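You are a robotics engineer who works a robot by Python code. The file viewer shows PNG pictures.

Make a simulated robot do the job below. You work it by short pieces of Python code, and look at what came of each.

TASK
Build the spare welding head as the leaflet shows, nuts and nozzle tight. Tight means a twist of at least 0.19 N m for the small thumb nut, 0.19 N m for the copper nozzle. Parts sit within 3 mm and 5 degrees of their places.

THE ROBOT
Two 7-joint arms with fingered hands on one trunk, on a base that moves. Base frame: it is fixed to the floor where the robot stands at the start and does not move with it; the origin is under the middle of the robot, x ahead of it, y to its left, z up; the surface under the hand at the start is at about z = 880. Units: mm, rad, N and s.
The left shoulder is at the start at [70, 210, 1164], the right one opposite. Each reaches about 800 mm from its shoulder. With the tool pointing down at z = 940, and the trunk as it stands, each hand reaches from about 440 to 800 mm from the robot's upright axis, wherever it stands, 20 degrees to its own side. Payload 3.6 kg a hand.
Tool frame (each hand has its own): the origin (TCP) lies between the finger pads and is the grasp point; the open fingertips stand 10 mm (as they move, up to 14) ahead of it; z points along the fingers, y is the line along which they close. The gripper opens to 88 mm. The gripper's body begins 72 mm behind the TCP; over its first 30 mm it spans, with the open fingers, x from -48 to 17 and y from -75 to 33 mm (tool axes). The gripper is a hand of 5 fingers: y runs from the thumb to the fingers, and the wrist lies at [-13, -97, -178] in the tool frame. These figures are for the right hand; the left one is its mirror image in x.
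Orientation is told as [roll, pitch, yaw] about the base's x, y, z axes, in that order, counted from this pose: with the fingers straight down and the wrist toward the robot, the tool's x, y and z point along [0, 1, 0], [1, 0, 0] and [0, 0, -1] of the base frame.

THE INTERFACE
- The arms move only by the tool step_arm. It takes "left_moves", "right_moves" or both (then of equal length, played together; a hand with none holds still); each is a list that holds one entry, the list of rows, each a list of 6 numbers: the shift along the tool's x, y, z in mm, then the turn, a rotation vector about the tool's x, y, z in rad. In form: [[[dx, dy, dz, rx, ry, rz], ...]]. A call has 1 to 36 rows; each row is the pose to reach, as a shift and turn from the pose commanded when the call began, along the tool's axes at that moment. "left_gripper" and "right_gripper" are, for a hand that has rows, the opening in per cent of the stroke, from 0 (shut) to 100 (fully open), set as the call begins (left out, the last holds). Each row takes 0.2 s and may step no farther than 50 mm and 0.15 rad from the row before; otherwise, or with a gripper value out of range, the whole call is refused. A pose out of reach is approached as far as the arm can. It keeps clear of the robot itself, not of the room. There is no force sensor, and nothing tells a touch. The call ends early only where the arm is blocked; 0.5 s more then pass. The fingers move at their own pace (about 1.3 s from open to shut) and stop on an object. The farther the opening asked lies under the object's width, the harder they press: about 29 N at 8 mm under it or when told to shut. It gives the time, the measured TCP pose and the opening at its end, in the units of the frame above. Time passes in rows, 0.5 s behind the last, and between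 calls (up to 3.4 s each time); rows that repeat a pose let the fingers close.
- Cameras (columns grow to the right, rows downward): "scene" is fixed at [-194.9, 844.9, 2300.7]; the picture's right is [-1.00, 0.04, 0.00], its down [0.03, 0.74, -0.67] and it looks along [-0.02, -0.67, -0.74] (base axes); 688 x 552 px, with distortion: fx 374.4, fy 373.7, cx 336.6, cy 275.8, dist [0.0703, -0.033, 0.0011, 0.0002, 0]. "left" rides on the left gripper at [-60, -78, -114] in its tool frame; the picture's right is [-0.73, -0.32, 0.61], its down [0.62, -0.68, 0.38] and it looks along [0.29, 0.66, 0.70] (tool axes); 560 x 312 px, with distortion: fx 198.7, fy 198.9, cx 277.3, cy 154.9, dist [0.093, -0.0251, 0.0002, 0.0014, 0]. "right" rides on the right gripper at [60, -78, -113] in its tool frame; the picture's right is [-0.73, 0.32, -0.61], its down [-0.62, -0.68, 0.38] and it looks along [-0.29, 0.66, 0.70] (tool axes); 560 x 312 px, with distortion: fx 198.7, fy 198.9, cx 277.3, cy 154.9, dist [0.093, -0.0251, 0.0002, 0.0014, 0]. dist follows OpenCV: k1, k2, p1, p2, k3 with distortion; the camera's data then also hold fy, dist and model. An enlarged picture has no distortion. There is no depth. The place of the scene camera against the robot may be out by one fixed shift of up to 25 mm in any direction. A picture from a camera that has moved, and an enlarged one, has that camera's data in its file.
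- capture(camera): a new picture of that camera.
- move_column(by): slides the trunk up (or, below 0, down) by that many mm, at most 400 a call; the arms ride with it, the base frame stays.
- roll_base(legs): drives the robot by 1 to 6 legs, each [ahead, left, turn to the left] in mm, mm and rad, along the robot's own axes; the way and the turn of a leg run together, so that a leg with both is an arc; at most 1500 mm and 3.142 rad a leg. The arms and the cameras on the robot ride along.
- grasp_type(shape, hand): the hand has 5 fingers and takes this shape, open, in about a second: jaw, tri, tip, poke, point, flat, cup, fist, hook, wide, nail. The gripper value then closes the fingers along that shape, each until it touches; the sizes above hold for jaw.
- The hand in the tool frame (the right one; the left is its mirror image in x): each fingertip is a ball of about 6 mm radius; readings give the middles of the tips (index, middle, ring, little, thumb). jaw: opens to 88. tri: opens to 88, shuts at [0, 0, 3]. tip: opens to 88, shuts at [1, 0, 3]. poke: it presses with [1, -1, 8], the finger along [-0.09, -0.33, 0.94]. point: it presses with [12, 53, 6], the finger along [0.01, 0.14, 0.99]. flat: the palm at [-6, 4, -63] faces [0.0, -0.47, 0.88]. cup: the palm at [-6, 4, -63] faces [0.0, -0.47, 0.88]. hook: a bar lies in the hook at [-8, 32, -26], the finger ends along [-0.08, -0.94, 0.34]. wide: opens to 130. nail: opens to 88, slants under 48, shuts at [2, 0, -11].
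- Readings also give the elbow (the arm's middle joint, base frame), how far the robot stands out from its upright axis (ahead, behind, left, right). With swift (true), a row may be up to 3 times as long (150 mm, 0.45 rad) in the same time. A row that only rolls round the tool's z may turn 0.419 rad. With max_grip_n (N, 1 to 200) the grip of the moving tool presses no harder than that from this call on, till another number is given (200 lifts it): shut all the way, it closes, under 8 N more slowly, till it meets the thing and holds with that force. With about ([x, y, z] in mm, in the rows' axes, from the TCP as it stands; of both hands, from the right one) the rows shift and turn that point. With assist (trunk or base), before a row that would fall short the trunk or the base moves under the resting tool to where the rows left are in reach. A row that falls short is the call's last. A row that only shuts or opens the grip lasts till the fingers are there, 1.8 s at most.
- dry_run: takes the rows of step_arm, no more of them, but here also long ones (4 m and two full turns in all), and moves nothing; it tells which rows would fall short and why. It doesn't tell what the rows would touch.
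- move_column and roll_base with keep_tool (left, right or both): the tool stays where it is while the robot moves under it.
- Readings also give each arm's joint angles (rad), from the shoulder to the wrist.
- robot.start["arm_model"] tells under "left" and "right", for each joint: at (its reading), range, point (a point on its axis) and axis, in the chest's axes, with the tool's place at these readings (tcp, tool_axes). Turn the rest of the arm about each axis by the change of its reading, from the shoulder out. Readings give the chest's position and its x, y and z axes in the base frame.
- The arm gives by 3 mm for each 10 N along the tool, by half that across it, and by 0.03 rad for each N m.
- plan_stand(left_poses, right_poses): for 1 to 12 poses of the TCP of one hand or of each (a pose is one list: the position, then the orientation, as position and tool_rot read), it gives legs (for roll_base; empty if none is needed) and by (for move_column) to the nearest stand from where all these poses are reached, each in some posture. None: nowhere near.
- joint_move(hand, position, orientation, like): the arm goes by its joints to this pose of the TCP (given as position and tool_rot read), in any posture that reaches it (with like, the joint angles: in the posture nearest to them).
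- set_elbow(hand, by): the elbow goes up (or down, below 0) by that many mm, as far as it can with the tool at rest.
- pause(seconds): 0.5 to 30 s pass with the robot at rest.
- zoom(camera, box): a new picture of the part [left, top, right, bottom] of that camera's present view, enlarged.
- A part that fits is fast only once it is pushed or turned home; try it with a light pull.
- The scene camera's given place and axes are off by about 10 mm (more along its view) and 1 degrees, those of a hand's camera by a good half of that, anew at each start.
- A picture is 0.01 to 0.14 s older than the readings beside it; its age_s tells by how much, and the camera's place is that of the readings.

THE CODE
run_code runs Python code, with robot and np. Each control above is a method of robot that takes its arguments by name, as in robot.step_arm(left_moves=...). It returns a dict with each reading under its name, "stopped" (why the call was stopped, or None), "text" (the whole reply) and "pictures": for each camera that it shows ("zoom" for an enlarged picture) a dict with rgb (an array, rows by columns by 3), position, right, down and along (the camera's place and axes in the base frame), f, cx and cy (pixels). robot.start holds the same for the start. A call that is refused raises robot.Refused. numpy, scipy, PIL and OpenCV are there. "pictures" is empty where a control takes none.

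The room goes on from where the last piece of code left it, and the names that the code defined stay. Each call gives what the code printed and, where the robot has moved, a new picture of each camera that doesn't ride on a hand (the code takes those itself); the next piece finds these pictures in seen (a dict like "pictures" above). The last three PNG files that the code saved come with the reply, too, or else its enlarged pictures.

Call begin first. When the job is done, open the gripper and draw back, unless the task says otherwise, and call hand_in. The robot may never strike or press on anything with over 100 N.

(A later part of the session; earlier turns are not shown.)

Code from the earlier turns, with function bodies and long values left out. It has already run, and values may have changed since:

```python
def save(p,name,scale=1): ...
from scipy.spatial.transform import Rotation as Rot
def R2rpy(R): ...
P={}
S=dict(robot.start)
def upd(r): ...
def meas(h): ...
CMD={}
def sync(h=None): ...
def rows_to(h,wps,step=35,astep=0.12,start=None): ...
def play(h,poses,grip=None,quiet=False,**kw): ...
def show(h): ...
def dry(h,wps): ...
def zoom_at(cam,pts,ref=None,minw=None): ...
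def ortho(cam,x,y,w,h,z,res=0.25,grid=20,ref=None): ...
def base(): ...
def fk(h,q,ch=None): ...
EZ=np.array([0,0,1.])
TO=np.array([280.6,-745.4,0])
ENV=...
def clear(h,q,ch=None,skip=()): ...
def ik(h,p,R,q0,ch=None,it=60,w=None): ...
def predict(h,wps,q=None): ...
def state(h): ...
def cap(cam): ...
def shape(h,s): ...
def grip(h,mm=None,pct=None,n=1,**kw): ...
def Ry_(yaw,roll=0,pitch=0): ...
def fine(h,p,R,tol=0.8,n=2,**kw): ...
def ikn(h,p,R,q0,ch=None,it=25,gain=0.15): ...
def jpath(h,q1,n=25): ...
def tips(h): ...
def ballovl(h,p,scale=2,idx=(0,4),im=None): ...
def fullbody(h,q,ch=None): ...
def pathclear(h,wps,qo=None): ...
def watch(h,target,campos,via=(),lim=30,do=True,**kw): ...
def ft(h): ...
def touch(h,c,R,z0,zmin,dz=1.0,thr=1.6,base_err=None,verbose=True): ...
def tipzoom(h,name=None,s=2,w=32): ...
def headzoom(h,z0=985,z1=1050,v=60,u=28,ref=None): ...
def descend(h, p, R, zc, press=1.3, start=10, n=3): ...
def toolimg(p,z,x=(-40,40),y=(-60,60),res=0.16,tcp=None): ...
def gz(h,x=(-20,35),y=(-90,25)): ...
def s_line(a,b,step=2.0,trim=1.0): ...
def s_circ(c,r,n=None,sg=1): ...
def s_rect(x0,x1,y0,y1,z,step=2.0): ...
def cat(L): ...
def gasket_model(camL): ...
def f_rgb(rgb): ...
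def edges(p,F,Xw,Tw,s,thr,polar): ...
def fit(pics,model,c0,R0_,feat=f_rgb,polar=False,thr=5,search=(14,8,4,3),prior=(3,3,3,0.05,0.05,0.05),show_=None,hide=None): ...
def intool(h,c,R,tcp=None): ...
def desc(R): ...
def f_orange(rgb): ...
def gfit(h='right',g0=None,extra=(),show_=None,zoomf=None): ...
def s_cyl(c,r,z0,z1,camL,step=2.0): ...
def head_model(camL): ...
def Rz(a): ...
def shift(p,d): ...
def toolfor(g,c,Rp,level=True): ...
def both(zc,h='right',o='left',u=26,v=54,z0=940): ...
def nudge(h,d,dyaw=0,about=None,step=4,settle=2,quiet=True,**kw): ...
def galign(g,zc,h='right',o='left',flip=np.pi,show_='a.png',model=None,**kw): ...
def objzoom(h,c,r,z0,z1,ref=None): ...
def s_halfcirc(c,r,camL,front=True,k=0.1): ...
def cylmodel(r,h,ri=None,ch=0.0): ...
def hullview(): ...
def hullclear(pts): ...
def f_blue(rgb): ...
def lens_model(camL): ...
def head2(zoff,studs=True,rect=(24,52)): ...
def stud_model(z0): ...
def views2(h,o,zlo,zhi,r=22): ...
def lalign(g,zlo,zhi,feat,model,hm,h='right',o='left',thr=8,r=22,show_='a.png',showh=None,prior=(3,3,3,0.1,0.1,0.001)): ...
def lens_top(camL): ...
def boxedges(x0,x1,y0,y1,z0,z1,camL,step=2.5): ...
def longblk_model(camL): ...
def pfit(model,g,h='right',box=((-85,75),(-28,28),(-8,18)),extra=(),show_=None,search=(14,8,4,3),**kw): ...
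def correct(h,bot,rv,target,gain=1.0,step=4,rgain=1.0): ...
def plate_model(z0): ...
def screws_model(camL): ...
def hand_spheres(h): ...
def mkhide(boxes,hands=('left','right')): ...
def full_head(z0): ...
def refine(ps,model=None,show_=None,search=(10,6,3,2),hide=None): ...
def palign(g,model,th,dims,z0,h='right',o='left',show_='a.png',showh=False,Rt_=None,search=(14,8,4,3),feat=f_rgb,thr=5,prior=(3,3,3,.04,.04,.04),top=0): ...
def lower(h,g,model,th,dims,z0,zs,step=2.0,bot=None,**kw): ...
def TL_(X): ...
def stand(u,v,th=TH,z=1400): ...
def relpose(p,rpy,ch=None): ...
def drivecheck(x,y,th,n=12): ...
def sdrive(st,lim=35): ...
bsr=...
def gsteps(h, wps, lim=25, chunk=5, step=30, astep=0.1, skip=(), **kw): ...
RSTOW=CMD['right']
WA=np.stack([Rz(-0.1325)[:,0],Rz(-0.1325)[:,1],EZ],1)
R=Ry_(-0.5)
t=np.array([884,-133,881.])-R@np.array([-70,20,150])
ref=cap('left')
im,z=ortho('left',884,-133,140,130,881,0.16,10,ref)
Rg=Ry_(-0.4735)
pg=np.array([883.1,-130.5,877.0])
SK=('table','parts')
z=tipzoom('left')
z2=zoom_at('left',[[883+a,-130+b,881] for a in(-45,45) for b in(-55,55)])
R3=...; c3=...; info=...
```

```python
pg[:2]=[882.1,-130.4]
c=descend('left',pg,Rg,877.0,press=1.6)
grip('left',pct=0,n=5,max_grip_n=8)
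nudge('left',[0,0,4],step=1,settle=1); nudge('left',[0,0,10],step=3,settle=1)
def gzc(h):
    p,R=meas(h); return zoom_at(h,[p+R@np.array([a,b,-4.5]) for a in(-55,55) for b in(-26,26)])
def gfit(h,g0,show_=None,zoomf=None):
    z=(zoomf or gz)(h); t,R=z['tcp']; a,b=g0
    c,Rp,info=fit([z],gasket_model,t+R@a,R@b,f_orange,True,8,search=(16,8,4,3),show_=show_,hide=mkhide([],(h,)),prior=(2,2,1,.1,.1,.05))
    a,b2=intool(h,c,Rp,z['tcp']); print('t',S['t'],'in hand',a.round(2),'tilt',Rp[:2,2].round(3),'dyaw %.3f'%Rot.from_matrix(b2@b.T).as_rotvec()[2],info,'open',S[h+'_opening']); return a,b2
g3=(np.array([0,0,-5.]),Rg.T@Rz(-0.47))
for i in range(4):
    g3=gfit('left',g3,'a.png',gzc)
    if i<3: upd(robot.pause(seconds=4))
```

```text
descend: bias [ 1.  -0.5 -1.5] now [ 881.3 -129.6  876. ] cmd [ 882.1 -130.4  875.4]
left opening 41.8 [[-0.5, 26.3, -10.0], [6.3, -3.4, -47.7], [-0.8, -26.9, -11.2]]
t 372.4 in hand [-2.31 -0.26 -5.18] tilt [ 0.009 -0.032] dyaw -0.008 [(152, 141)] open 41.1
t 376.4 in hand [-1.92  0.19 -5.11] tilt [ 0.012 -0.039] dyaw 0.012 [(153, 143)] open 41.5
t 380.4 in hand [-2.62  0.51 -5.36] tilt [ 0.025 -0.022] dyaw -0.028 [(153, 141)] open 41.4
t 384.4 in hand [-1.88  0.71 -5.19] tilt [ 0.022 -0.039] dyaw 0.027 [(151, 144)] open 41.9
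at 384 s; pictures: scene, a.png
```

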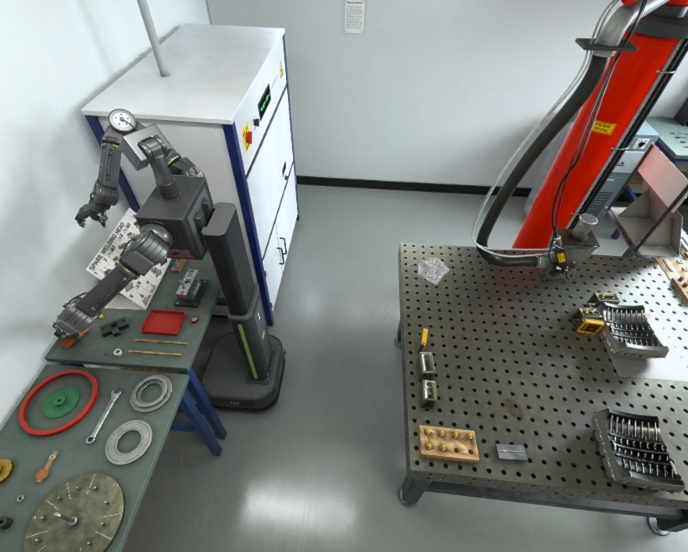

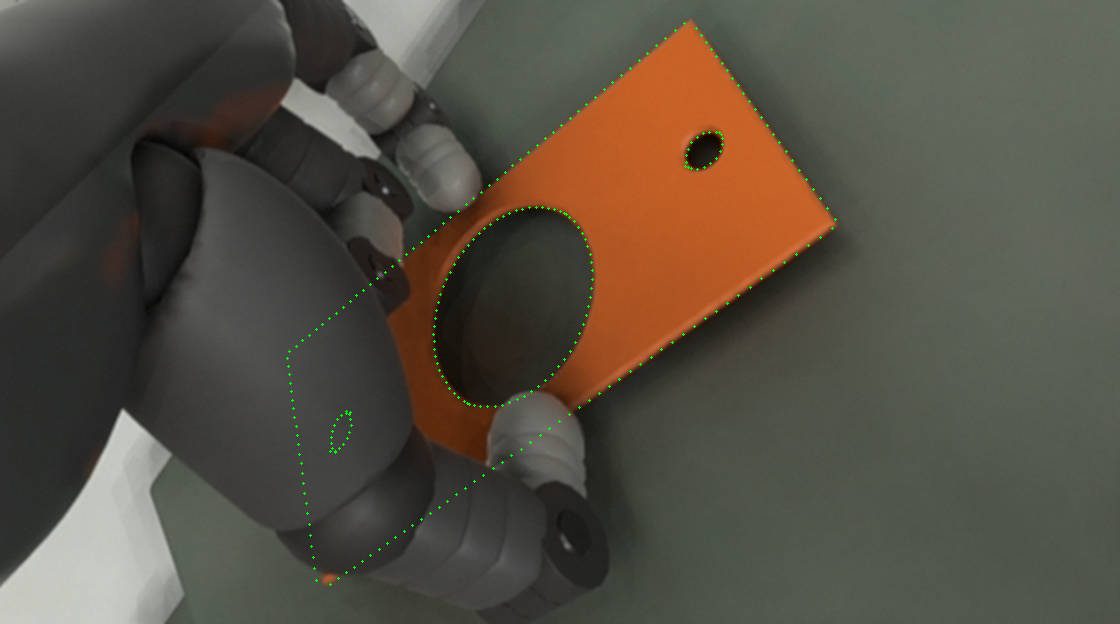

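```python
R2=Ry_(-1.35); p2=np.array([835.,-82.,889.])
w=[(p2,R2,8)]; print(predict('left',w))
ps=rows_to('left',w,astep=0.08); play('left',ps+[ps[-1]]); state('left')
g3=gfit('left',g3,'a.png',gzc)
c=descend('left',p2,R2,877.0,press=0.3,start=7,n=2)
grip('left',50,n=3,max_grip_n=200); nudge('left',[0,0,40],step=10)
z2=zoom_at('left',[[835+a,-82+b,881] for a in(-55,55) for b in(-35,35)])
c3,R3,info=fit([z2],gasket_model,[833,-82,881.3],Rz(-1.35),f_orange,True,8,search=(25,12,5,3),prior=(5,5,.5,.002,.002,.1),show_='b.png',hide=mkhide([])); print(c3,desc(R3),info)
```

```text
{'q': array([ 1.3 ,  0.64, -2.57,  0.94,  0.33,  0.67,  0.92]), 'miss': np.float64(0.0), 'table': (17, 'fing'), 'cab': (618, 'upper'), 'wall': (35, 'fing'), 'leaf': (130, 'cam'), 'head': (327, 'cam'), 'tray': (153, 'cam'), 'parts': (434, 'cam'), 'studL': (347, 'cam'), 'studR': (403, 'cam'), 'blk1': (312, 'cam'), 'gusL': (205, 'cam'), 'gusR': (456, 'cam')}
left t 387.4 pos [833.6 -79.  888.8] rpy [ 0.001 -0.001 -1.351] open 0.1 err [-1.4  3.  -0.2] [-0.001 -0.001 -0.001]
left q [1.251, 0.693, -2.436, 0.939, 0.164, 0.656, 0.99] elbow [644.3, 22.6, 1301.1] {'table': (18, 'fing'), 'cab': (617, 'upper'), 'wall': (92, 'fing'), 'leaf': (207, 'fing'), 'head': (390, 'cam'), 'tray': (183, 'cam'), 'parts': (480, 'fing'), 'studL': (362, 'upper'), 'studR': (411, 'upper'), 'blk1': (368, 'cam'), 'gusL': (239, 'fing'), 'gusR': (489, 'fing')}
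Traceback (most recent call last):
  File "code97", line 5, in <module>
    g3=gfit('left',g3,'a.png',gzc)
  File "code96", line 10, in gfit
    c,Rp,info=fit([z],gasket_model,t+R@a,R@b,f_orange,True,8,search=(16,8,4,3),show_=show_,hide=mkhide([],(h,)),prior=(2,2,1,.1,.1,.05))
              ~~~^^^^^^^^^^^^^^^^^^^^^^^^^^^^^^^^^^^^^^^^^^^^^^^^^^^^^^^^^^^^^^^^^^^^^^^^^^^^^^^^^^^^^^^^^^^^^^^^^^^^^^^^^^^^^^^^^^^^^^^
  File "code56", line 42, in fit
    x=least_squares(res,x,x_scale=[1,1,1,.02,.02,.02]).x
      ~~~~~~~~~~~~~^^^^^^^^^^^^^^^^^^^^^^^^^^^^^^^^^^^
  File "code56", line 39, in res
    c,R=pose(x); r=np.concatenate([((proj(p,c+X@R.T)-e)*n).sum(1) for p,X,e,n in D if len(X)])
                   ~~~~~~~~~~~~~~^^^^^^^^^^^^^^^^^^^^^^^^^^^^^^^^^^^^^^^^^^^^^^^^^^^^^^^^^^^^^
ValueError: need at least one array to concatenate
at 387 s; pictures: scene, 795_zoom.png
```

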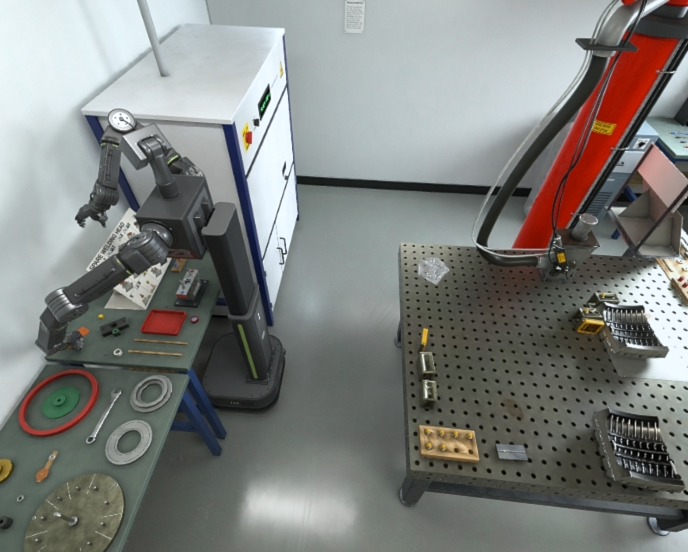

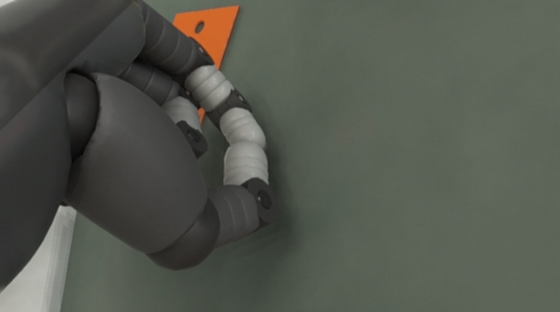

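```python
nudge('left',[0,0,90],step=20); grip('left',49,n=1,max_grip_n=200)
gsteps('left',[([850,-70,1010],Ry_(-0.5))],lim=20)
ref=cap('left'); im,z=ortho('left',870,-130,160,160,881,0.2,10,ref); im.save('a.png'); P['g3b']=z
```

```text
left opening 49.1 [[0.0, 31.6, -9.7], [6.3, -3.0, -40.2], [0.5, -30.9, -10.5]]
left t 395.5 pos [ 848.8  -67.  1008.6] rpy [ 0.    -0.002 -0.499] open 49.1 err [-1.2  3.  -1.4] [-0.001 -0.002  0.001]
   [0.168, 0.787, -0.229, 1.679, -2.239, 1.007, 2.978] {'wall': (72, 'fing')}
at 396 s; pictures: scene, a.png
```

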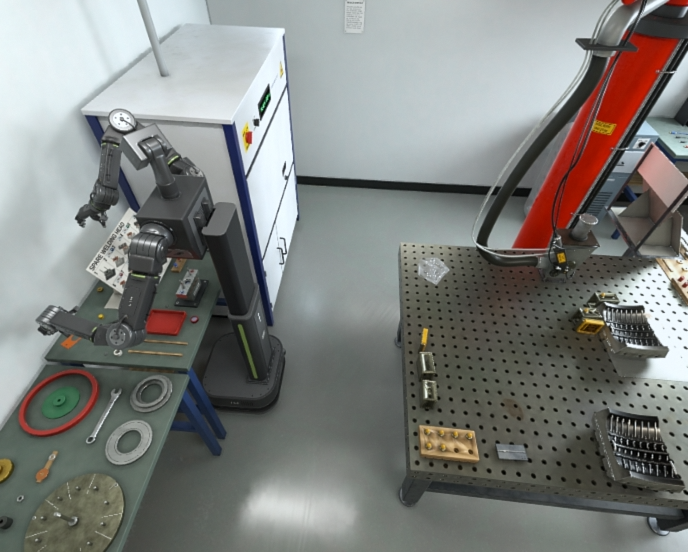

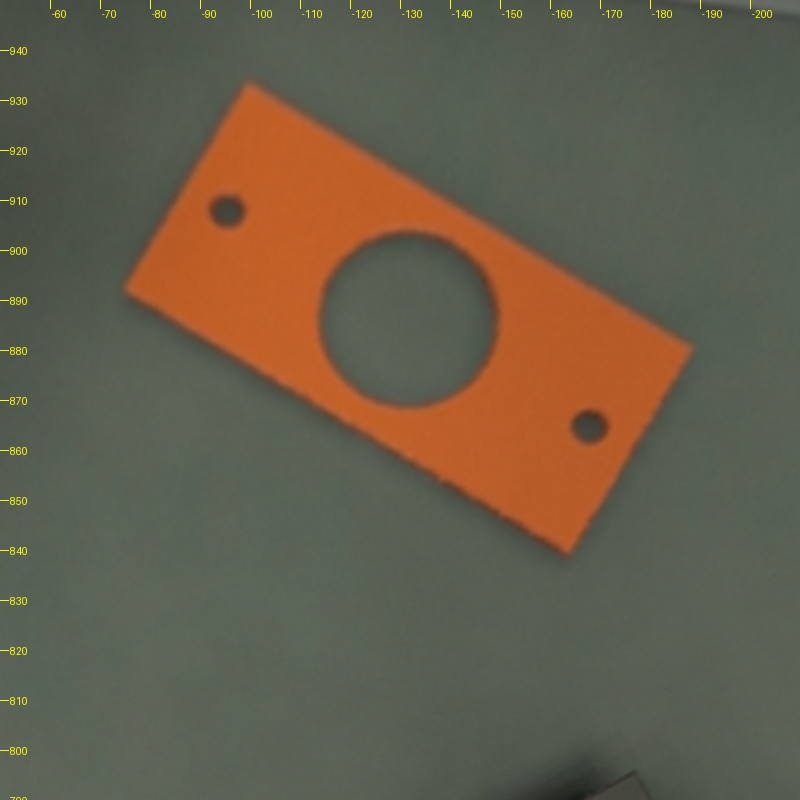

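```python
c3,R3,info=fit([z],gasket_model,[886.3,-131.7,881.3],Rz(-0.535),f_orange,True,8,search=(12,5,3),prior=(5,5,.3,.002,.002,.1)); print(c3,desc(R3),info)
pF=np.array([730,20,1130.]); RF=Ry_(-0.4)
print(predict('left',[(pF,RF)]))
gsteps('left',[(pF,RF)],lim=30)
qF,ep,er=ikn('left',pF,RF,[1.4,1.3,-1.7,2.1,1.0,-0.8,0.6]); print(qF,ep,jpath('left',qF))
```

```text
[ 886.622 -131.741  881.256] yaw -0.5370 tilt [ 0. -0.] [(267, 260)]
{'q': array([-0.39,  0.82,  0.57,  2.17, -2.04,  1.34,  2.99]), 'miss': np.float64(0.1), 'table': (155, 'fing'), 'cab': (617, 'upper'), 'wall': (88, 'fing'), 'leaf': (186, 'cam'), 'head': (379, 'cam'), 'tray': (246, 'cam'), 'parts': (517, 'cam'), 'studL': (341, 'upper'), 'studR': (402, 'upper'), 'blk1': (352, 'cam'), 'gusL': (279, 'cam'), 'gusR': (521, 'cam')}
left t 398.2 pos [ 730.    18.8 1130.7] rpy [-0.002 -0.005 -0.406] open 49.1 err [ 0.  -1.2  0.7] [-0.004 -0.004 -0.006]
   [-0.419, 0.838, 0.585, 2.182, -2.023, 1.316, 2.997] {}
[ 1.364  1.802 -1.727  2.177  1.271 -0.613  0.201] 0.0006832662243214462 ({'table': (258, 'fing'), 'cab': (589, 'fing'), 'wall': (103, 'fing'), 'leaf': (137, 'fing'), 'head': (418, 'upper'), 'tray': (305, 'fing'), 'parts': (504, 'fing'), 'studL': (362, 'upper'), 'studR': (412, 'upper'), 'blk1': (383, 'upper'), 'gusL': (270, 'fing'), 'gusR': (457, 'fing')}, array([ 728., -237., 1130.]), array([ 838.,   21., 1310.]))
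at 398 s; pictures: scene
```

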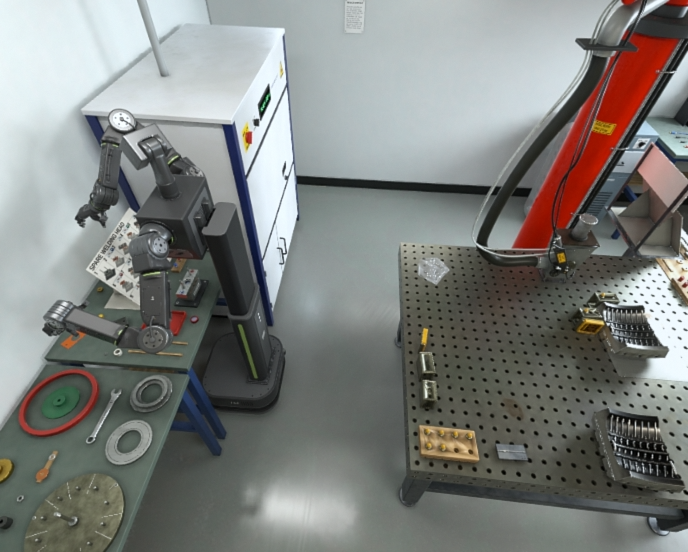

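```python
def jgo(h,q1,parts=1,lim=50):
    q0=np.array(S[h+'_joint angles']); w,lo,hi=jpath(h,np.array(q1)); bad={k:v for k,v in w.items() if v[0]<lim}
    assert not bad,bad
    for i in range(1,parts+1):
        q=q0+(np.array(q1)-q0)*i/parts; p,R,_,_=fk(h,q)
        r=upd(robot.joint_move(hand=h,position=[float(v) for v in p],orientation=[float(v) for v in R2rpy(R)],like=[float(v) for v in q]))
        if r['stopped']: print('STOPPED',r['stopped']); sync(h); return False
        CMD[h]=(p,R); print('  ',S[h+'_joint angles'],'wanted',q.round(2))
    show(h); return True
jgo('left',[1.45,1.45,-1.75,2.17,1.05,-0.8,0.55],parts=3)
Rg=Ry_(-0.537); pg=np.array([886.2,-131.6,877.0]); R2=Ry_(-0.03); p2=np.array([840.,-90.,877.])
q=np.array(S['left_joint angles'])
for p,R in rows_to('left',[(pg+[-15,0,100],Rg),(pg,Rg),(p2,R2)],60,0.15):
    q,ep,er=ik('left',p,R,q); print(p.round(),q.round(2),round(ep,1))
```

```text
[0.353, 1.248, -0.442, 2.182, -0.632, 0.459, 1.887] wanted [ 0.2   1.04 -0.19  2.18 -1.    0.61  2.18]
   [0.84, 1.26, -0.991, 2.182, -0.098, -0.094, 1.497] wanted [ 0.83  1.25 -0.97  2.17  0.03 -0.09  1.37]
   [1.223, 1.461, -1.518, 2.173, 1.044, -0.813, 0.531] wanted [ 1.45  1.45 -1.75  2.17  1.05 -0.8   0.55]
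left t 403.4 pos [ 778.9  -78.5 1133.4] rpy [ 0.027  0.04  -0.474] open 49.1 err [0.2 0.6 1.2] [ 0.002 -0.001  0.001]
[ 802.  -92. 1093.] [ 1.17  1.34 -1.56  2.05  0.97 -0.74  0.56] 0.0
[ 825. -105. 1055.] [ 1.13  1.22 -1.59  1.9   0.92 -0.65  0.57] 0.0
[ 848. -118. 1016.] [ 1.08  1.1  -1.61  1.73  0.9  -0.57  0.55] 0.0
[ 871. -132.  977.] [ 1.05  0.97 -1.63  1.54  0.93 -0.47  0.49] 0.0
[ 879. -132.  927.] [ 0.99  0.86 -1.67  1.35  0.95 -0.35  0.45] 0.0
[ 886. -132.  877.] [ 0.97  0.72 -1.78  1.1   1.13 -0.19  0.32] 0.0
[ 875. -121.  877.] [ 0.81  0.78 -1.52  1.2   0.73 -0.33  0.63] 0.0
[ 863. -111.  877.] [ 0.68  0.81 -1.35  1.28  0.52 -0.45  0.83] 0.0
[ 852. -100.  877.] [ 0.59  0.83 -1.24  1.36  0.37 -0.55  1.  ] 0.1
[840. -90. 877.] [ 0.51  0.85 -1.17  1.42  0.26 -0.65  1.15] 0.0
at 403 s; pictures: scene
```

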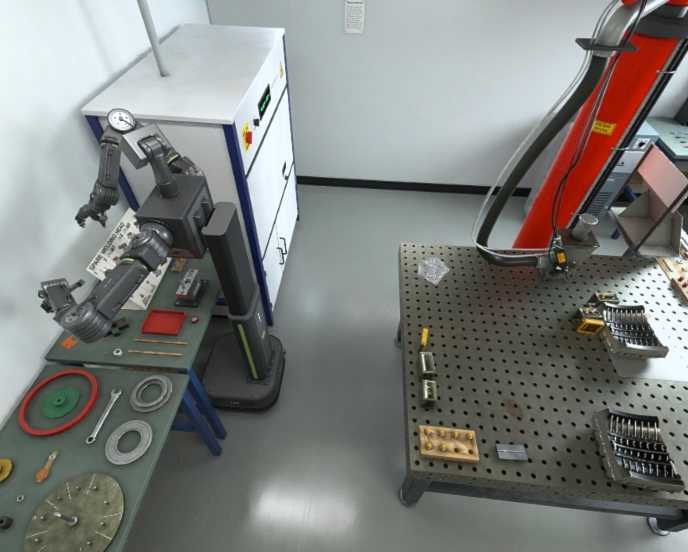

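```python
R2=Ry_(0.75); p2=np.array([850.,-85.,877.])
q=np.array(S['left_joint angles'])
for p,R in rows_to('left',[(pg+[-15,0,100],Rg),(pg,Rg),(p2,R2)],60,0.2):
    q,ep,er=ik('left',p,R,q)
print(q.round(2),ep,{k:v for k,v in clear('left',q).items() if v[0]<80})
ya=0.75+np.pi/2-np.pi; pe=p2+35*np.array([np.cos(ya),np.sin(ya),0])
CMD0=CMD['left']; CMD['left']=(p2,R2)
for p,R in rows_to('left',[(p2+[0,0,60],R2),(pe+[0,0,60],Ry_(ya)),(pe,Ry_(ya))],60,0.25):
    q,ep,er=ik('left',p,R,q); print(p.round(),q.round(2),round(ep,1),clear('left',q)['wall'])
CMD['left']=CMD0
```

```text
[ 0.48  0.62 -0.98  1.32  0.1  -1.22  1.69] 0.010895758399044577 {'table': (5, 'fing')}
[850. -85. 937.] [ 0.5   0.71 -0.94  1.54  0.17 -1.38  1.65] 0.0 (88, 'fing')
[853. -89. 937.] [ 0.5   0.78 -0.98  1.57  0.2  -1.22  1.5 ] 0.0 (79, 'fing')
[857. -92. 937.] [ 0.52  0.83 -1.02  1.58  0.25 -1.05  1.34] 0.0 (69, 'fing')
[860. -96. 937.] [ 0.55  0.88 -1.06  1.57  0.34 -0.87  1.14] 0.0 (61, 'fing')
[ 864. -100.  937.] [ 0.6   0.91 -1.13  1.53  0.49 -0.7   0.89] 0.0 (54, 'fing')
[ 867. -103.  937.] [ 0.7   0.94 -1.25  1.47  0.74 -0.54  0.56] 0.0 (48, 'fing')
[ 870. -107.  937.] [ 0.85  0.94 -1.44  1.38  1.16 -0.41  0.08] 0.0 (44, 'fing')
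[ 874. -111.  937.] [ 0.9   0.9  -1.48  1.27  1.67 -0.44 -0.58] 0.0 (41, 'fing')
[ 874. -111.  877.] [ 0.77  0.75 -1.38  1.01  1.86 -0.42 -0.89] 0.0 (41, 'fing')
at 403 s; pictures: none, as the robot has not moved
```

```python
ok=gsteps('left',[(pg+[-15,0,100],Rg),(pg+[0,0,22],Rg)],lim=18,skip=SK); assert ok
fine('left',pg+[0,0,14],Rg,n=1)
c=descend('left',pg,Rg,877.0,press=1.4)
grip('left',pct=0,n=5,max_grip_n=8)
nudge('left',[0,0,1.5],step=1,settle=0)
p2=np.array([835.,-78.,CMD['left'][0][2]])
ps=rows_to('left',[(p2,R2,5)],astep=0.07); play('left',ps+[ps[-1]]); state('left')
grip('left',50,n=3,max_grip_n=200); nudge('left',[0,0,70],step=15)
ref=cap('left'); im,z=ortho('left',835,-78,150,150,881,0.2,10,ref); im.save('a.png')
```

```text
left t 406.8 pos [ 885.7 -129.1  897.6] rpy [ 0.     0.002 -0.539] open 49.1 err [-0.5  2.5 -1.4] [ 0.001  0.002 -0.002]
   [0.949, 0.787, -1.681, 1.199, 1.063, -0.272, 0.326] {'table': (28, 'fing'), 'wall': (28, 'fing')}
left at [ 886.4 -131.1  891.3] off [0.2 0.5 0.3] [ 0.001  0.002 -0.002] open 49.1
descend: bias [ 0.7  0.6 -0.2] now [ 885.6 -133.   876.7] cmd [ 886.2 -131.6  875.6]
left opening 27.5 [[-2.6, 18.3, -11.4], [6.4, -2.6, -46.0], [-1.1, -17.3, -13.4]]
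left t 419.1 pos [834.4 -77.7 877.3] rpy [0.    0.006 0.752] open 0.0 err [-0.6  0.3  0.2] [-0.004  0.004  0.002]
left q [0.435, 0.665, -0.969, 1.386, 0.103, -1.225, 1.712] elbow [538.7, 23.9, 1176.9] {'table': (5, 'fing'), 'cab': (618, 'upper'), 'wall': (106, 'fing'), 'leaf': (100, 'fore'), 'head': (297, 'fore'), 'tray': (146, 'palm'), 'parts': (409, 'cam'), 'studL': (290, 'fore'), 'studR': (360, 'fore'), 'blk1': (270, 'fore'), 'gusL': (166, 'cam'), 'gusR': (417, 'cam')}
left opening 49.8 [[0.0, 33.1, -10.4], [7.2, -3.2, -40.2], [-0.4, -32.8, -9.8]]
at 422 s; pictures: scene, a.png
```

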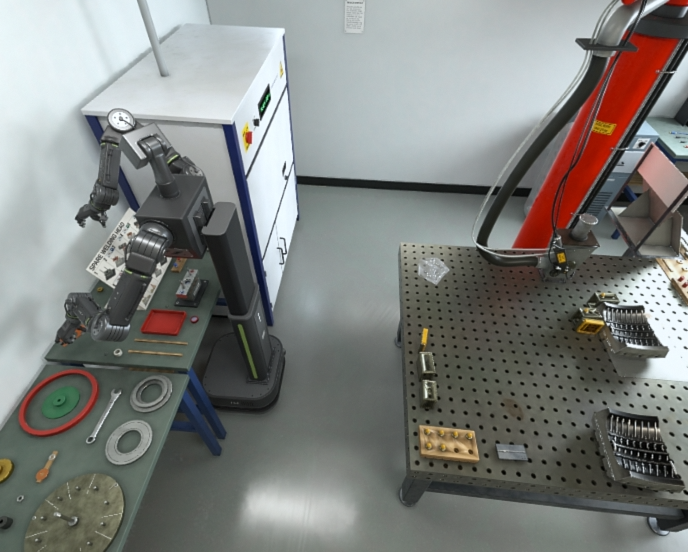

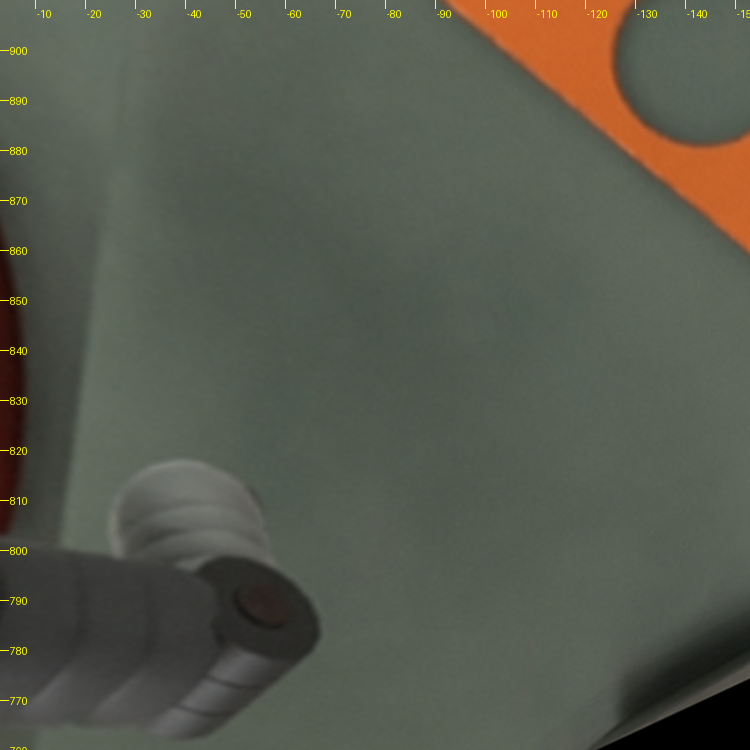

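```python
im,z=ortho('left',895,-143,150,150,881,0.2,10,ref); im.save('a.png')
c3,R3,info=fit([z],gasket_model,[899,-143.5,881.3],Rz(-0.68),f_orange,True,8,search=(25,12,5,3),prior=(5,5,.3,.002,.002,.15),show_='b.png',hide=mkhide([])); print(c3,desc(R3),info)
ya=np.arctan2(R3[1,1],R3[0,1]); Rg=Ry_(ya); pg=c3+35*Rg[:,1]+5.5*Rg[:,0]; pg[2]=876.5; print(ya,pg)
w=[(pg+[-10,0,60],Rg),(pg,Rg)]; print(predict('left',w)); print(dry('left',w)[:200])
```

```text
[ 898.65  -143.595  881.75 ] yaw -0.6909 tilt [-0.001 -0.001] [(267, 254)]
0.879935701078201 [ 916.713 -113.116  876.5  ]
{'q': array([ 0.7 ,  0.36, -1.02,  0.85,  0.14, -1.16,  1.7 ]), 'miss': np.float64(0.1), 'table': (5, 'fing'), 'cab': (617, 'cam'), 'wall': (22, 'fing'), 'leaf': (70, 'fore'), 'head': (305, 'fore'), 'tray': (188, 'fore'), 'parts': (410, 'fore'), 'studL': (274, 'upper'), 'studR': (343, 'upper'), 'blk1': (276, 'fore'), 'gusL': (144, 'fore'), 'gusR': (393, 'cam')}
every row is in reach
left fingertips at the last pose, as now bent (base frame): [[936.0, -90.0, 887.0], [909.0, -111.0, 917.0], [896.0, -105.0, 924.0], [889.0, -100.0, 929.0], [896.0, -138.0, 887.0]
at 422 s; pictures: scene, a.png, b.png
```

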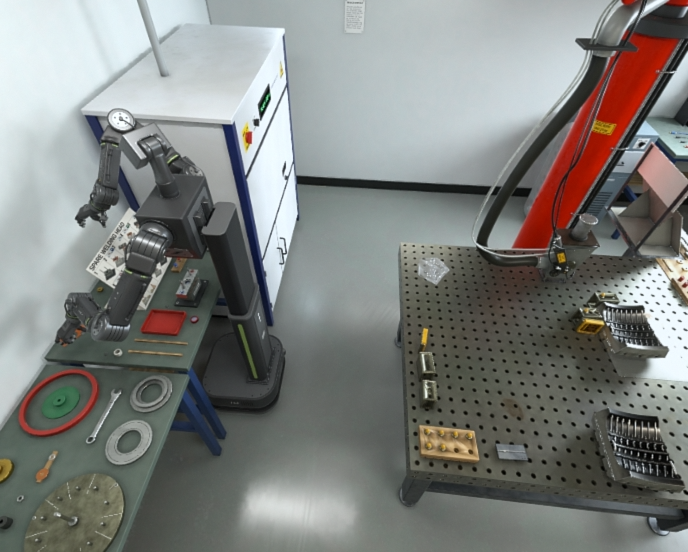

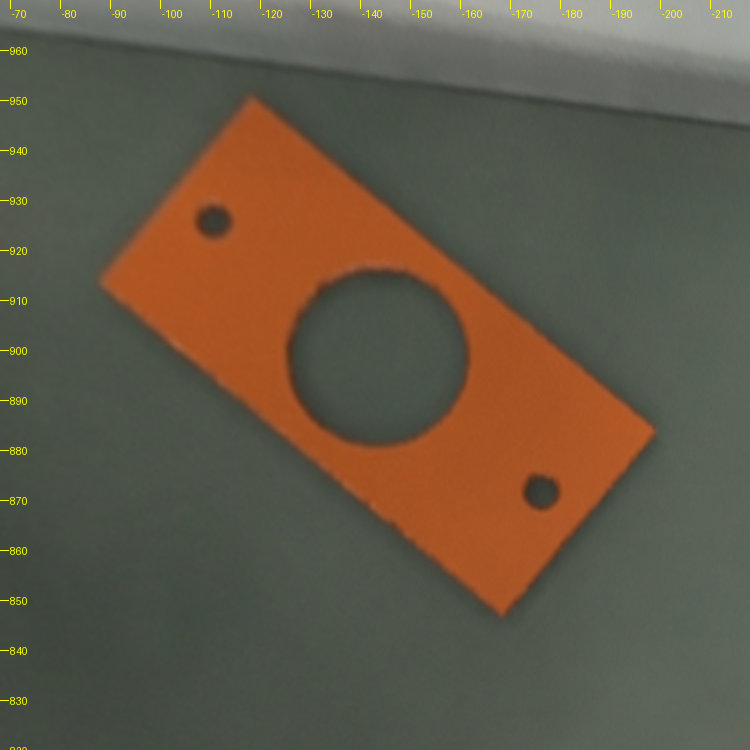

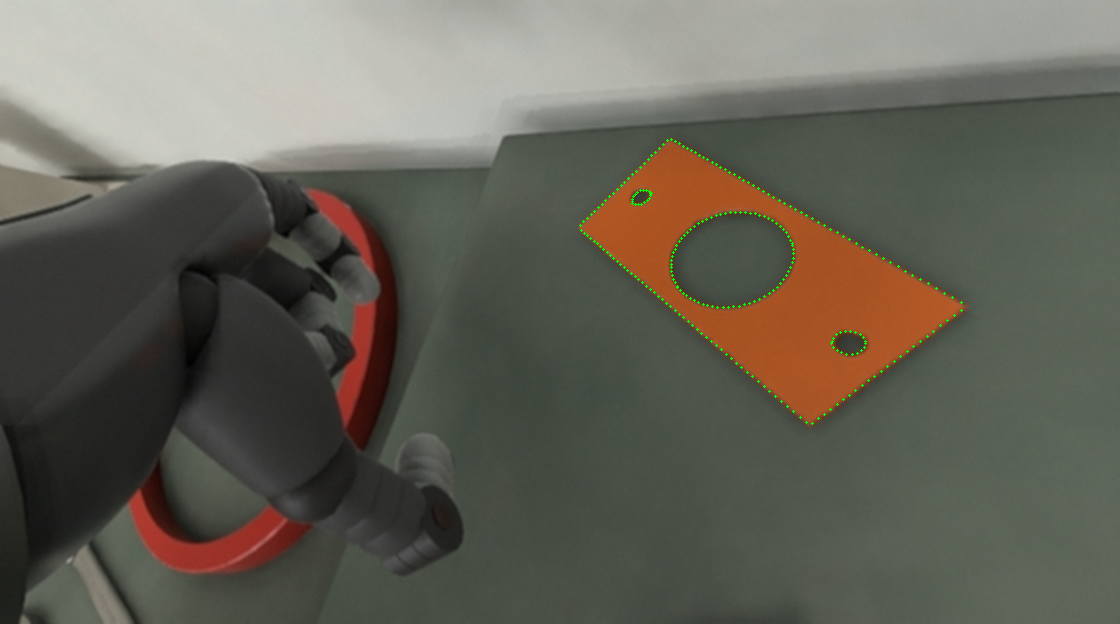

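```python
grip('left',36,n=2)
ok=gsteps('left',[(pg+[-10,0,60],Rg),(pg+[0,0,22],Rg)],lim=15,skip=SK); assert ok
fine('left',pg+[0,0,14],Rg,n=1)
z=gz('left',(-35,20)); c3b,R3b,info=fit([z],gasket_model,c3,R3,f_orange,True,8,search=(16,8,4,3),prior=(3,3,.7,.002,.002,.03),hide=mkhide([])); print(c3b-c3,info)
pg[:2]+=(c3b-c3)[:2]*0.7
c=descend('left',pg,Rg,876.5,press=1.6)
z1=gz('left',(-35,20))
grip('left',pct=0,n=5,max_grip_n=8)
if 25<S['left_opening']<31:
    nudge('left',[0,0,4],step=1,settle=1); nudge('left',[0,0,10],step=3,settle=1)
    g3=(np.array([-5.5,-35,-5.]),Rg.T@R3)
    gzl=lambda h:gz(h,(-35,20))
    g3=gfit('left',g3,'a.png',gzl); upd(robot.pause(seconds=4)); g3=gfit('left',g3,'a.png',gzl)
save(z1,'b.png',1.5)
```

```text
left opening 32.4 [[-1.2, 19.6, -12.3], [7.2, -3.2, -40.2], [-1.1, -21.4, -11.8]]
left t 424.6 pos [ 915.6 -114.1  899.4] rpy [-0.003  0.001  0.878] open 36.7 err [-1.1 -1.   0.9] [-0.003 -0.002 -0.002]
   [0.674, 0.422, -0.969, 1.002, 0.138, -1.246, 1.672] {'table': (28, 'fing'), 'wall': (25, 'fing')}
left at [ 916.4 -111.9  889.2] off [-0.3  1.2 -1.3] [-0.001 -0.003 -0.002] open 36.7
[ 0.947  0.203 -0.625] [(202, 191)]
descend: bias [-1.  -1.7 -1.1] now [ 918.2 -110.5  876.4] cmd [ 917.4 -113.   874.9]
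left opening 28.6 [[-0.8, 20.2, -10.4], [6.8, -2.7, -47.4], [-1.4, -22.3, -11.2]]
t 433.2 in hand [ -2.46 -34.35  -5.17] tilt [0.004 0.005] dyaw 0.049 [(155, 149)] open 28.4
t 437.2 in hand [ -0.84 -34.49  -4.96] tilt [ 0.013 -0.005] dyaw 0.032 [(152, 144)] open 28.6
at 437 s; pictures: scene, a.png, b.png
```

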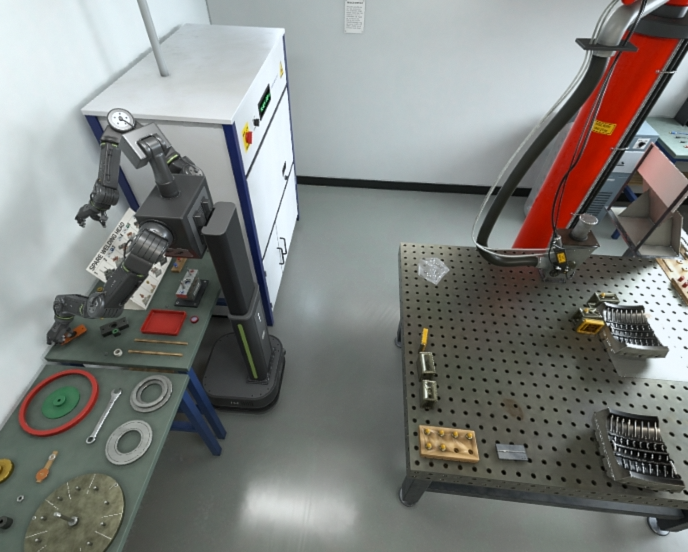

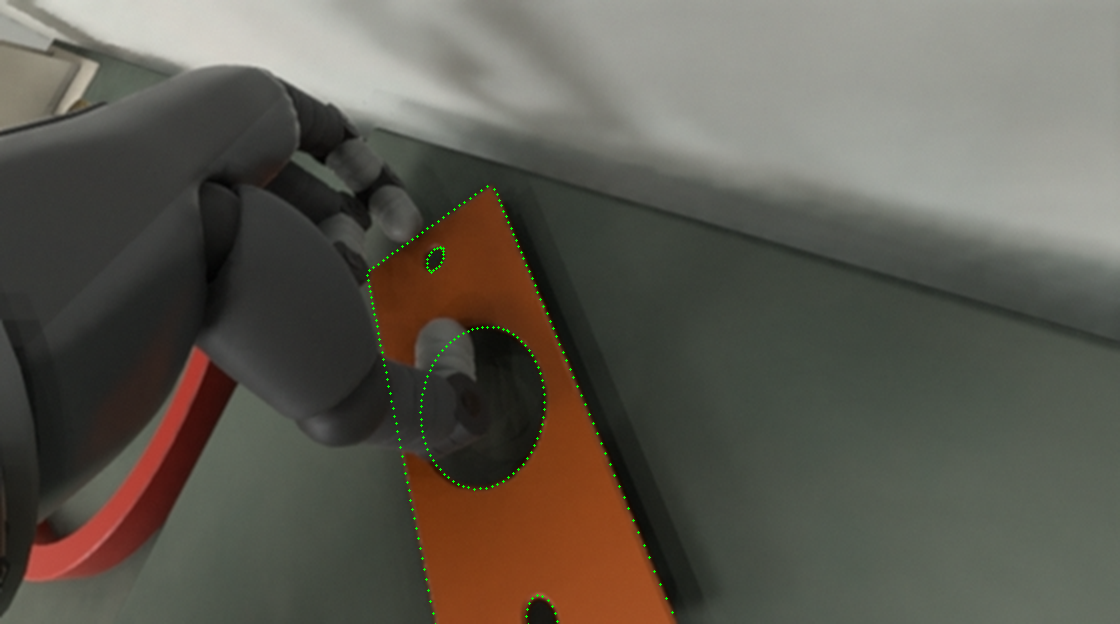

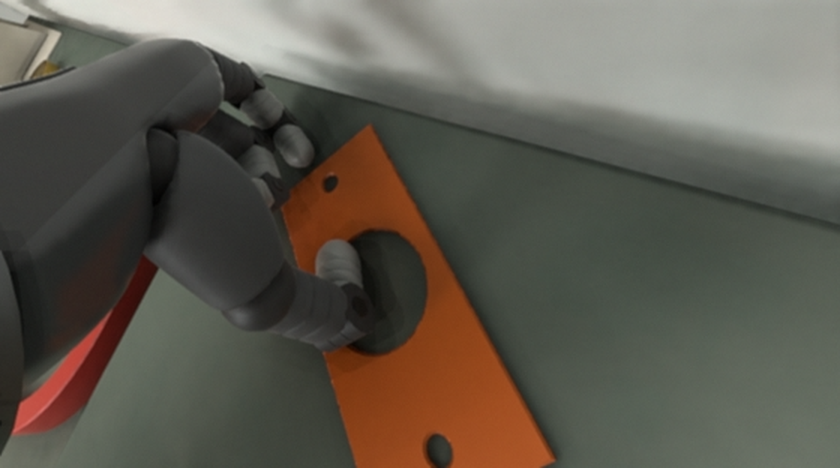

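```python
z0=CMD['left'][0][2]
ps=rows_to('left',[([850,-75,z0],Ry_(0.3),10),([840,-75,z0],Ry_(-0.1),10)],astep=0.07); play('left',ps+[ps[-1]]); state('left')
g3=gfit('left',g3,'a.png',gzl); upd(robot.pause(seconds=4)); g3=gfit('left',g3,'a.png',gzl)
```

```text
left t 441.1 pos [841.8 -73.1 888.4] rpy [-0.001  0.002 -0.098] open 17.2 err [ 1.8  1.9 -0.5] [-0.001  0.002  0.002]
left q [0.555, 0.92, -1.22, 1.433, 0.347, -0.567, 1.079] elbow [540.0, 79.9, 1232.8] {'table': (18, 'fing'), 'cab': (618, 'upper'), 'wall': (83, 'fing'), 'leaf': (131, 'cam'), 'head': (314, 'cam'), 'tray': (141, 'cam'), 'parts': (435, 'cam'), 'studL': (332, 'cam'), 'studR': (392, 'cam'), 'blk1': (297, 'cam'), 'gusL': (212, 'cam'), 'gusR': (462, 'cam')}
t 441.1 in hand [ -6.09 -29.64  -4.01] tilt [ 0.085 -0.026] dyaw -0.153 [(119, 94)] open 17.2
t 445.6 in hand [ -6.11 -27.42  -0.73] tilt [0.104 0.153] dyaw -0.027 [(185, 100)] open 0.1
at 446 s; pictures: scene, a.png
```

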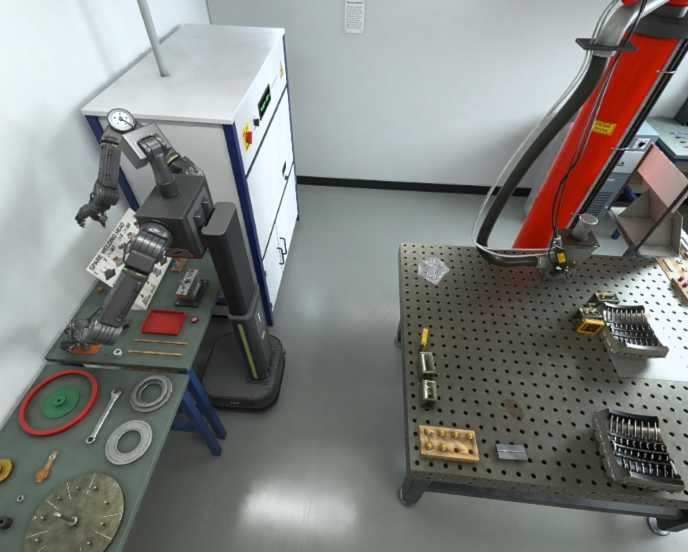

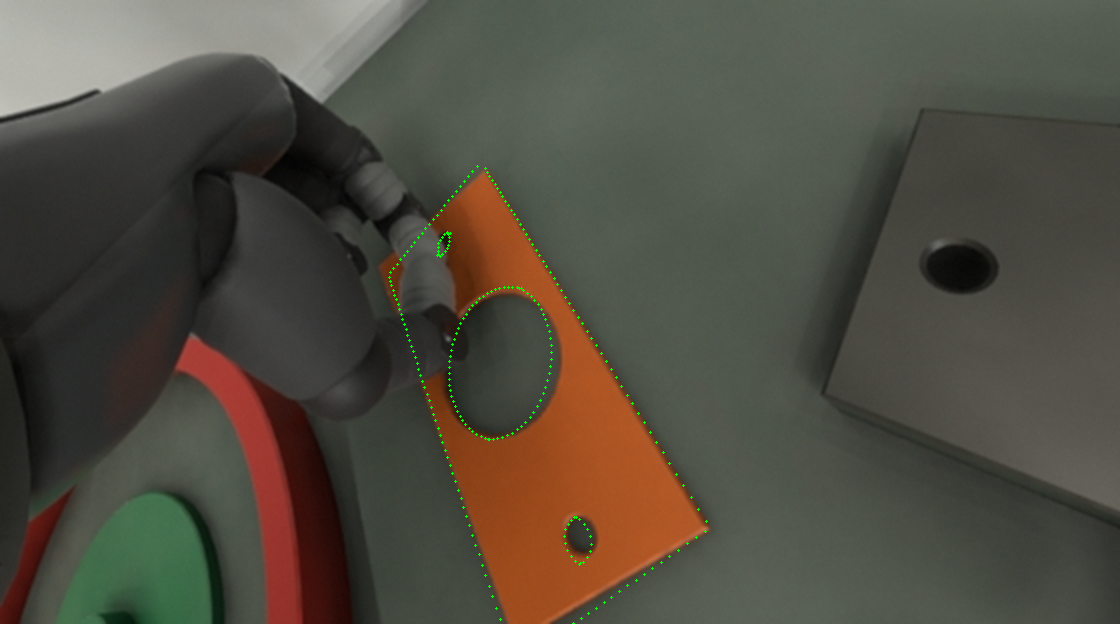

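```python
def findgasket(h,c,yaw,R=None,show_=None,search=(30,15,6,3),pr=(6,6,.4,.002,.002,.15)):
    z=zoom_at(h,[np.array([c[0],c[1],881])+Rz(yaw)@np.array([a,b,0]) for a in(-32,32) for b in(-60,60)])
    c3,R3,info=fit([z],gasket_model,[c[0],c[1],881.3],Rz(yaw),f_orange,True,8,search=search,prior=pr,show_=show_,hide=mkhide([],(h,))); print('gasket',c3,desc(R3),info)
    return c3,np.arctan2(R3[1,0],R3[0,0])
nudge('left',[0,0,50],step=15); grip('left',36,n=2,max_grip_n=200)
c3,y3=findgasket('left',(808,-75),-0.1-np.pi/2,show_='a.png')
```

```text
left opening 35.5 [[-0.9, 24.4, -10.3], [7.5, -4.2, -38.9], [-1.2, -23.9, -11.7]]
gasket [816.187 -73.255 881.51 ] yaw -1.6191 tilt [-0.001  0.001] [(266, 248)]
at 448 s; pictures: scene, a.png
```

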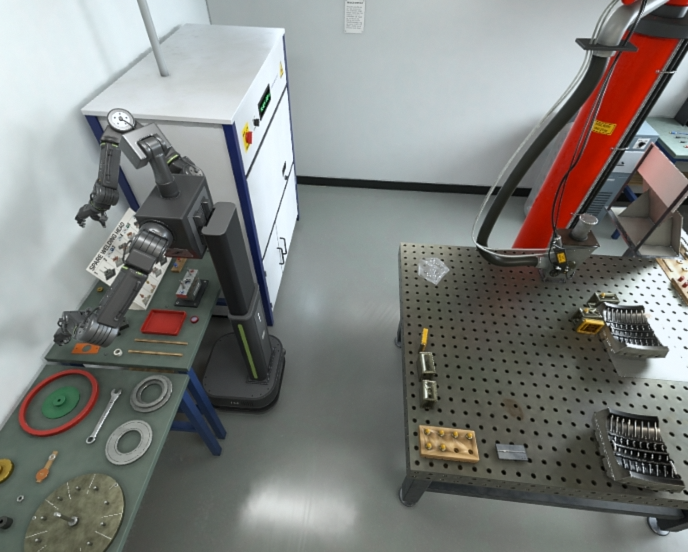

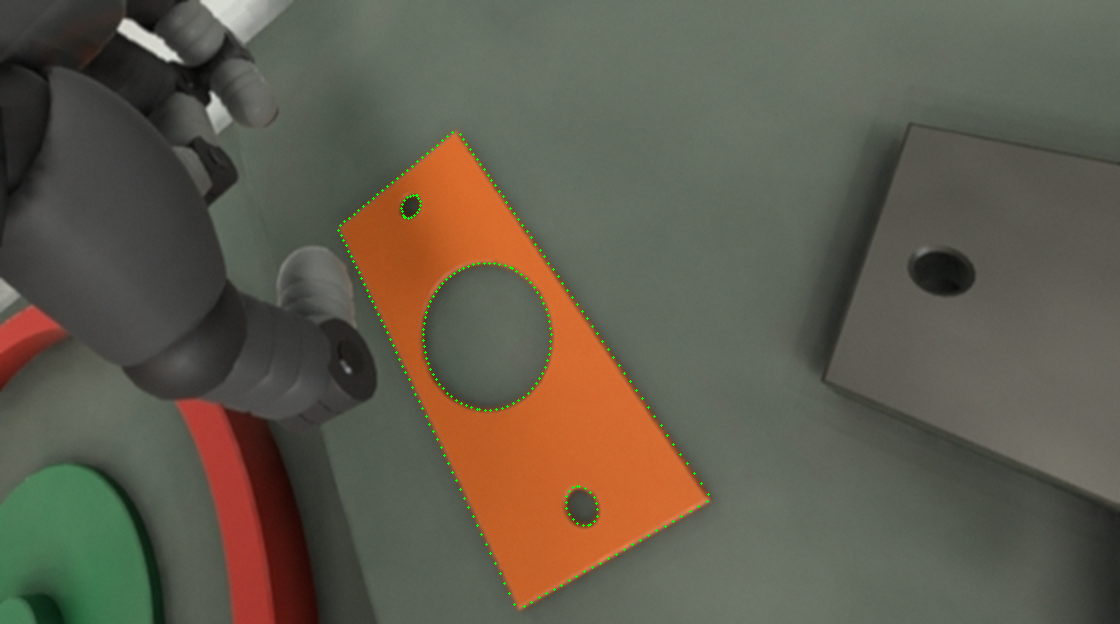

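```python
def endpinch(h,c3,y3,force,off=1.0,press=1.5,sgn=1,yaw=None):
    sx=1 if h=='right' else -1
    ya=y3+np.pi/2 if yaw is None else yaw; R=Ry_(ya); p=c3+sgn*35*R[:,1]-sx*off*R[:,0]; p[2]=876.5
    fine(h,p+[0,0,14],R,n=1,step=15)
    descend(h,p,R,876.5,press=press)
    grip(h,pct=0,n=6,max_grip_n=force)
    return (np.array([sx*off,-sgn*35,-5.]),R.T@Rz(y3)),25<S[h+'_opening']<31
g3,ok=endpinch('left',c3,y3,5)
g3=gfit('left',g3,None,gzl)
if ok:
    nudge('left',[0,0,3],step=1,settle=1); nudge('left',[0,0,5],step=2,settle=1); g3=gfit('left',g3,None,gzl)
    for i in range(5):
        nudge('left',[15*(-1)**(i+1),0,0],dyaw=0.15*(-1)**i,step=8,settle=12)
        if S['left_opening']<24: print('lost',S['t']); break
        g3=gfit('left',g3,'a.png',gzl); print(ft('left'))
```

```text
left at [850.5 -73.2 891.6] off [-0.7  0.7  1.1] [-0.002  0.002 -0.003] open 35.5
descend: bias [ 0.7 -0.4  1.4] now [852.4 -73.3 876.3] cmd [851.2 -73.9 875. ]
left opening 29.3 [[-2.2, 20.4, -11.1], [6.3, -3.5, -46.6], [-2.0, -22.6, -11.6]]
t 455.7 in hand [ -1.34 -37.23  -5.11] tilt [-0.008 -0.   ] dyaw 0.006 [(165, 149)] open 29.3
t 457.7 in hand [ -1.65 -33.87  -5.84] tilt [-0.001 -0.028] dyaw 0.001 [(156, 142)] open 28.7
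t 460.6 in hand [ -1.95 -35.2   -6.03] tilt [ 0.007 -0.044] dyaw 0.000 [(159, 148)] open 28.2
[[-2.2, 20.4, -11.1], [-0.7, -22.2, -10.8]]
t 463.5 in hand [ -2.41 -35.06  -5.6 ] tilt [ 0.002 -0.037] dyaw -0.003 [(160, 153)] open 28.2
[[-2.2, 20.4, -11.1], [-0.7, -22.2, -10.8]]
t 466.4 in hand [  2.49 -34.62  -6.42] tilt [ 0.004 -0.042] dyaw 0.050 [(159, 143)] open 28.2
[[-2.2, 20.4, -11.1], [-0.2, -20.7, -10.6]]
t 469.3 in hand [ -0.64 -36.02  -5.62] tilt [-0.007 -0.035] dyaw -0.023 [(160, 147)] open 28.1
[[-2.2, 20.4, -11.1], [-1.2, -21.2, -11.0]]
t 472.2 in hand [ -1.42 -36.97  -6.29] tilt [ 0.011 -0.043] dyaw -0.031 [(167, 150)] open 28.2
[[-2.7, 20.1, -9.4], [-1.9, -21.2, -11.3]]
at 472 s; pictures: scene, a.png
```

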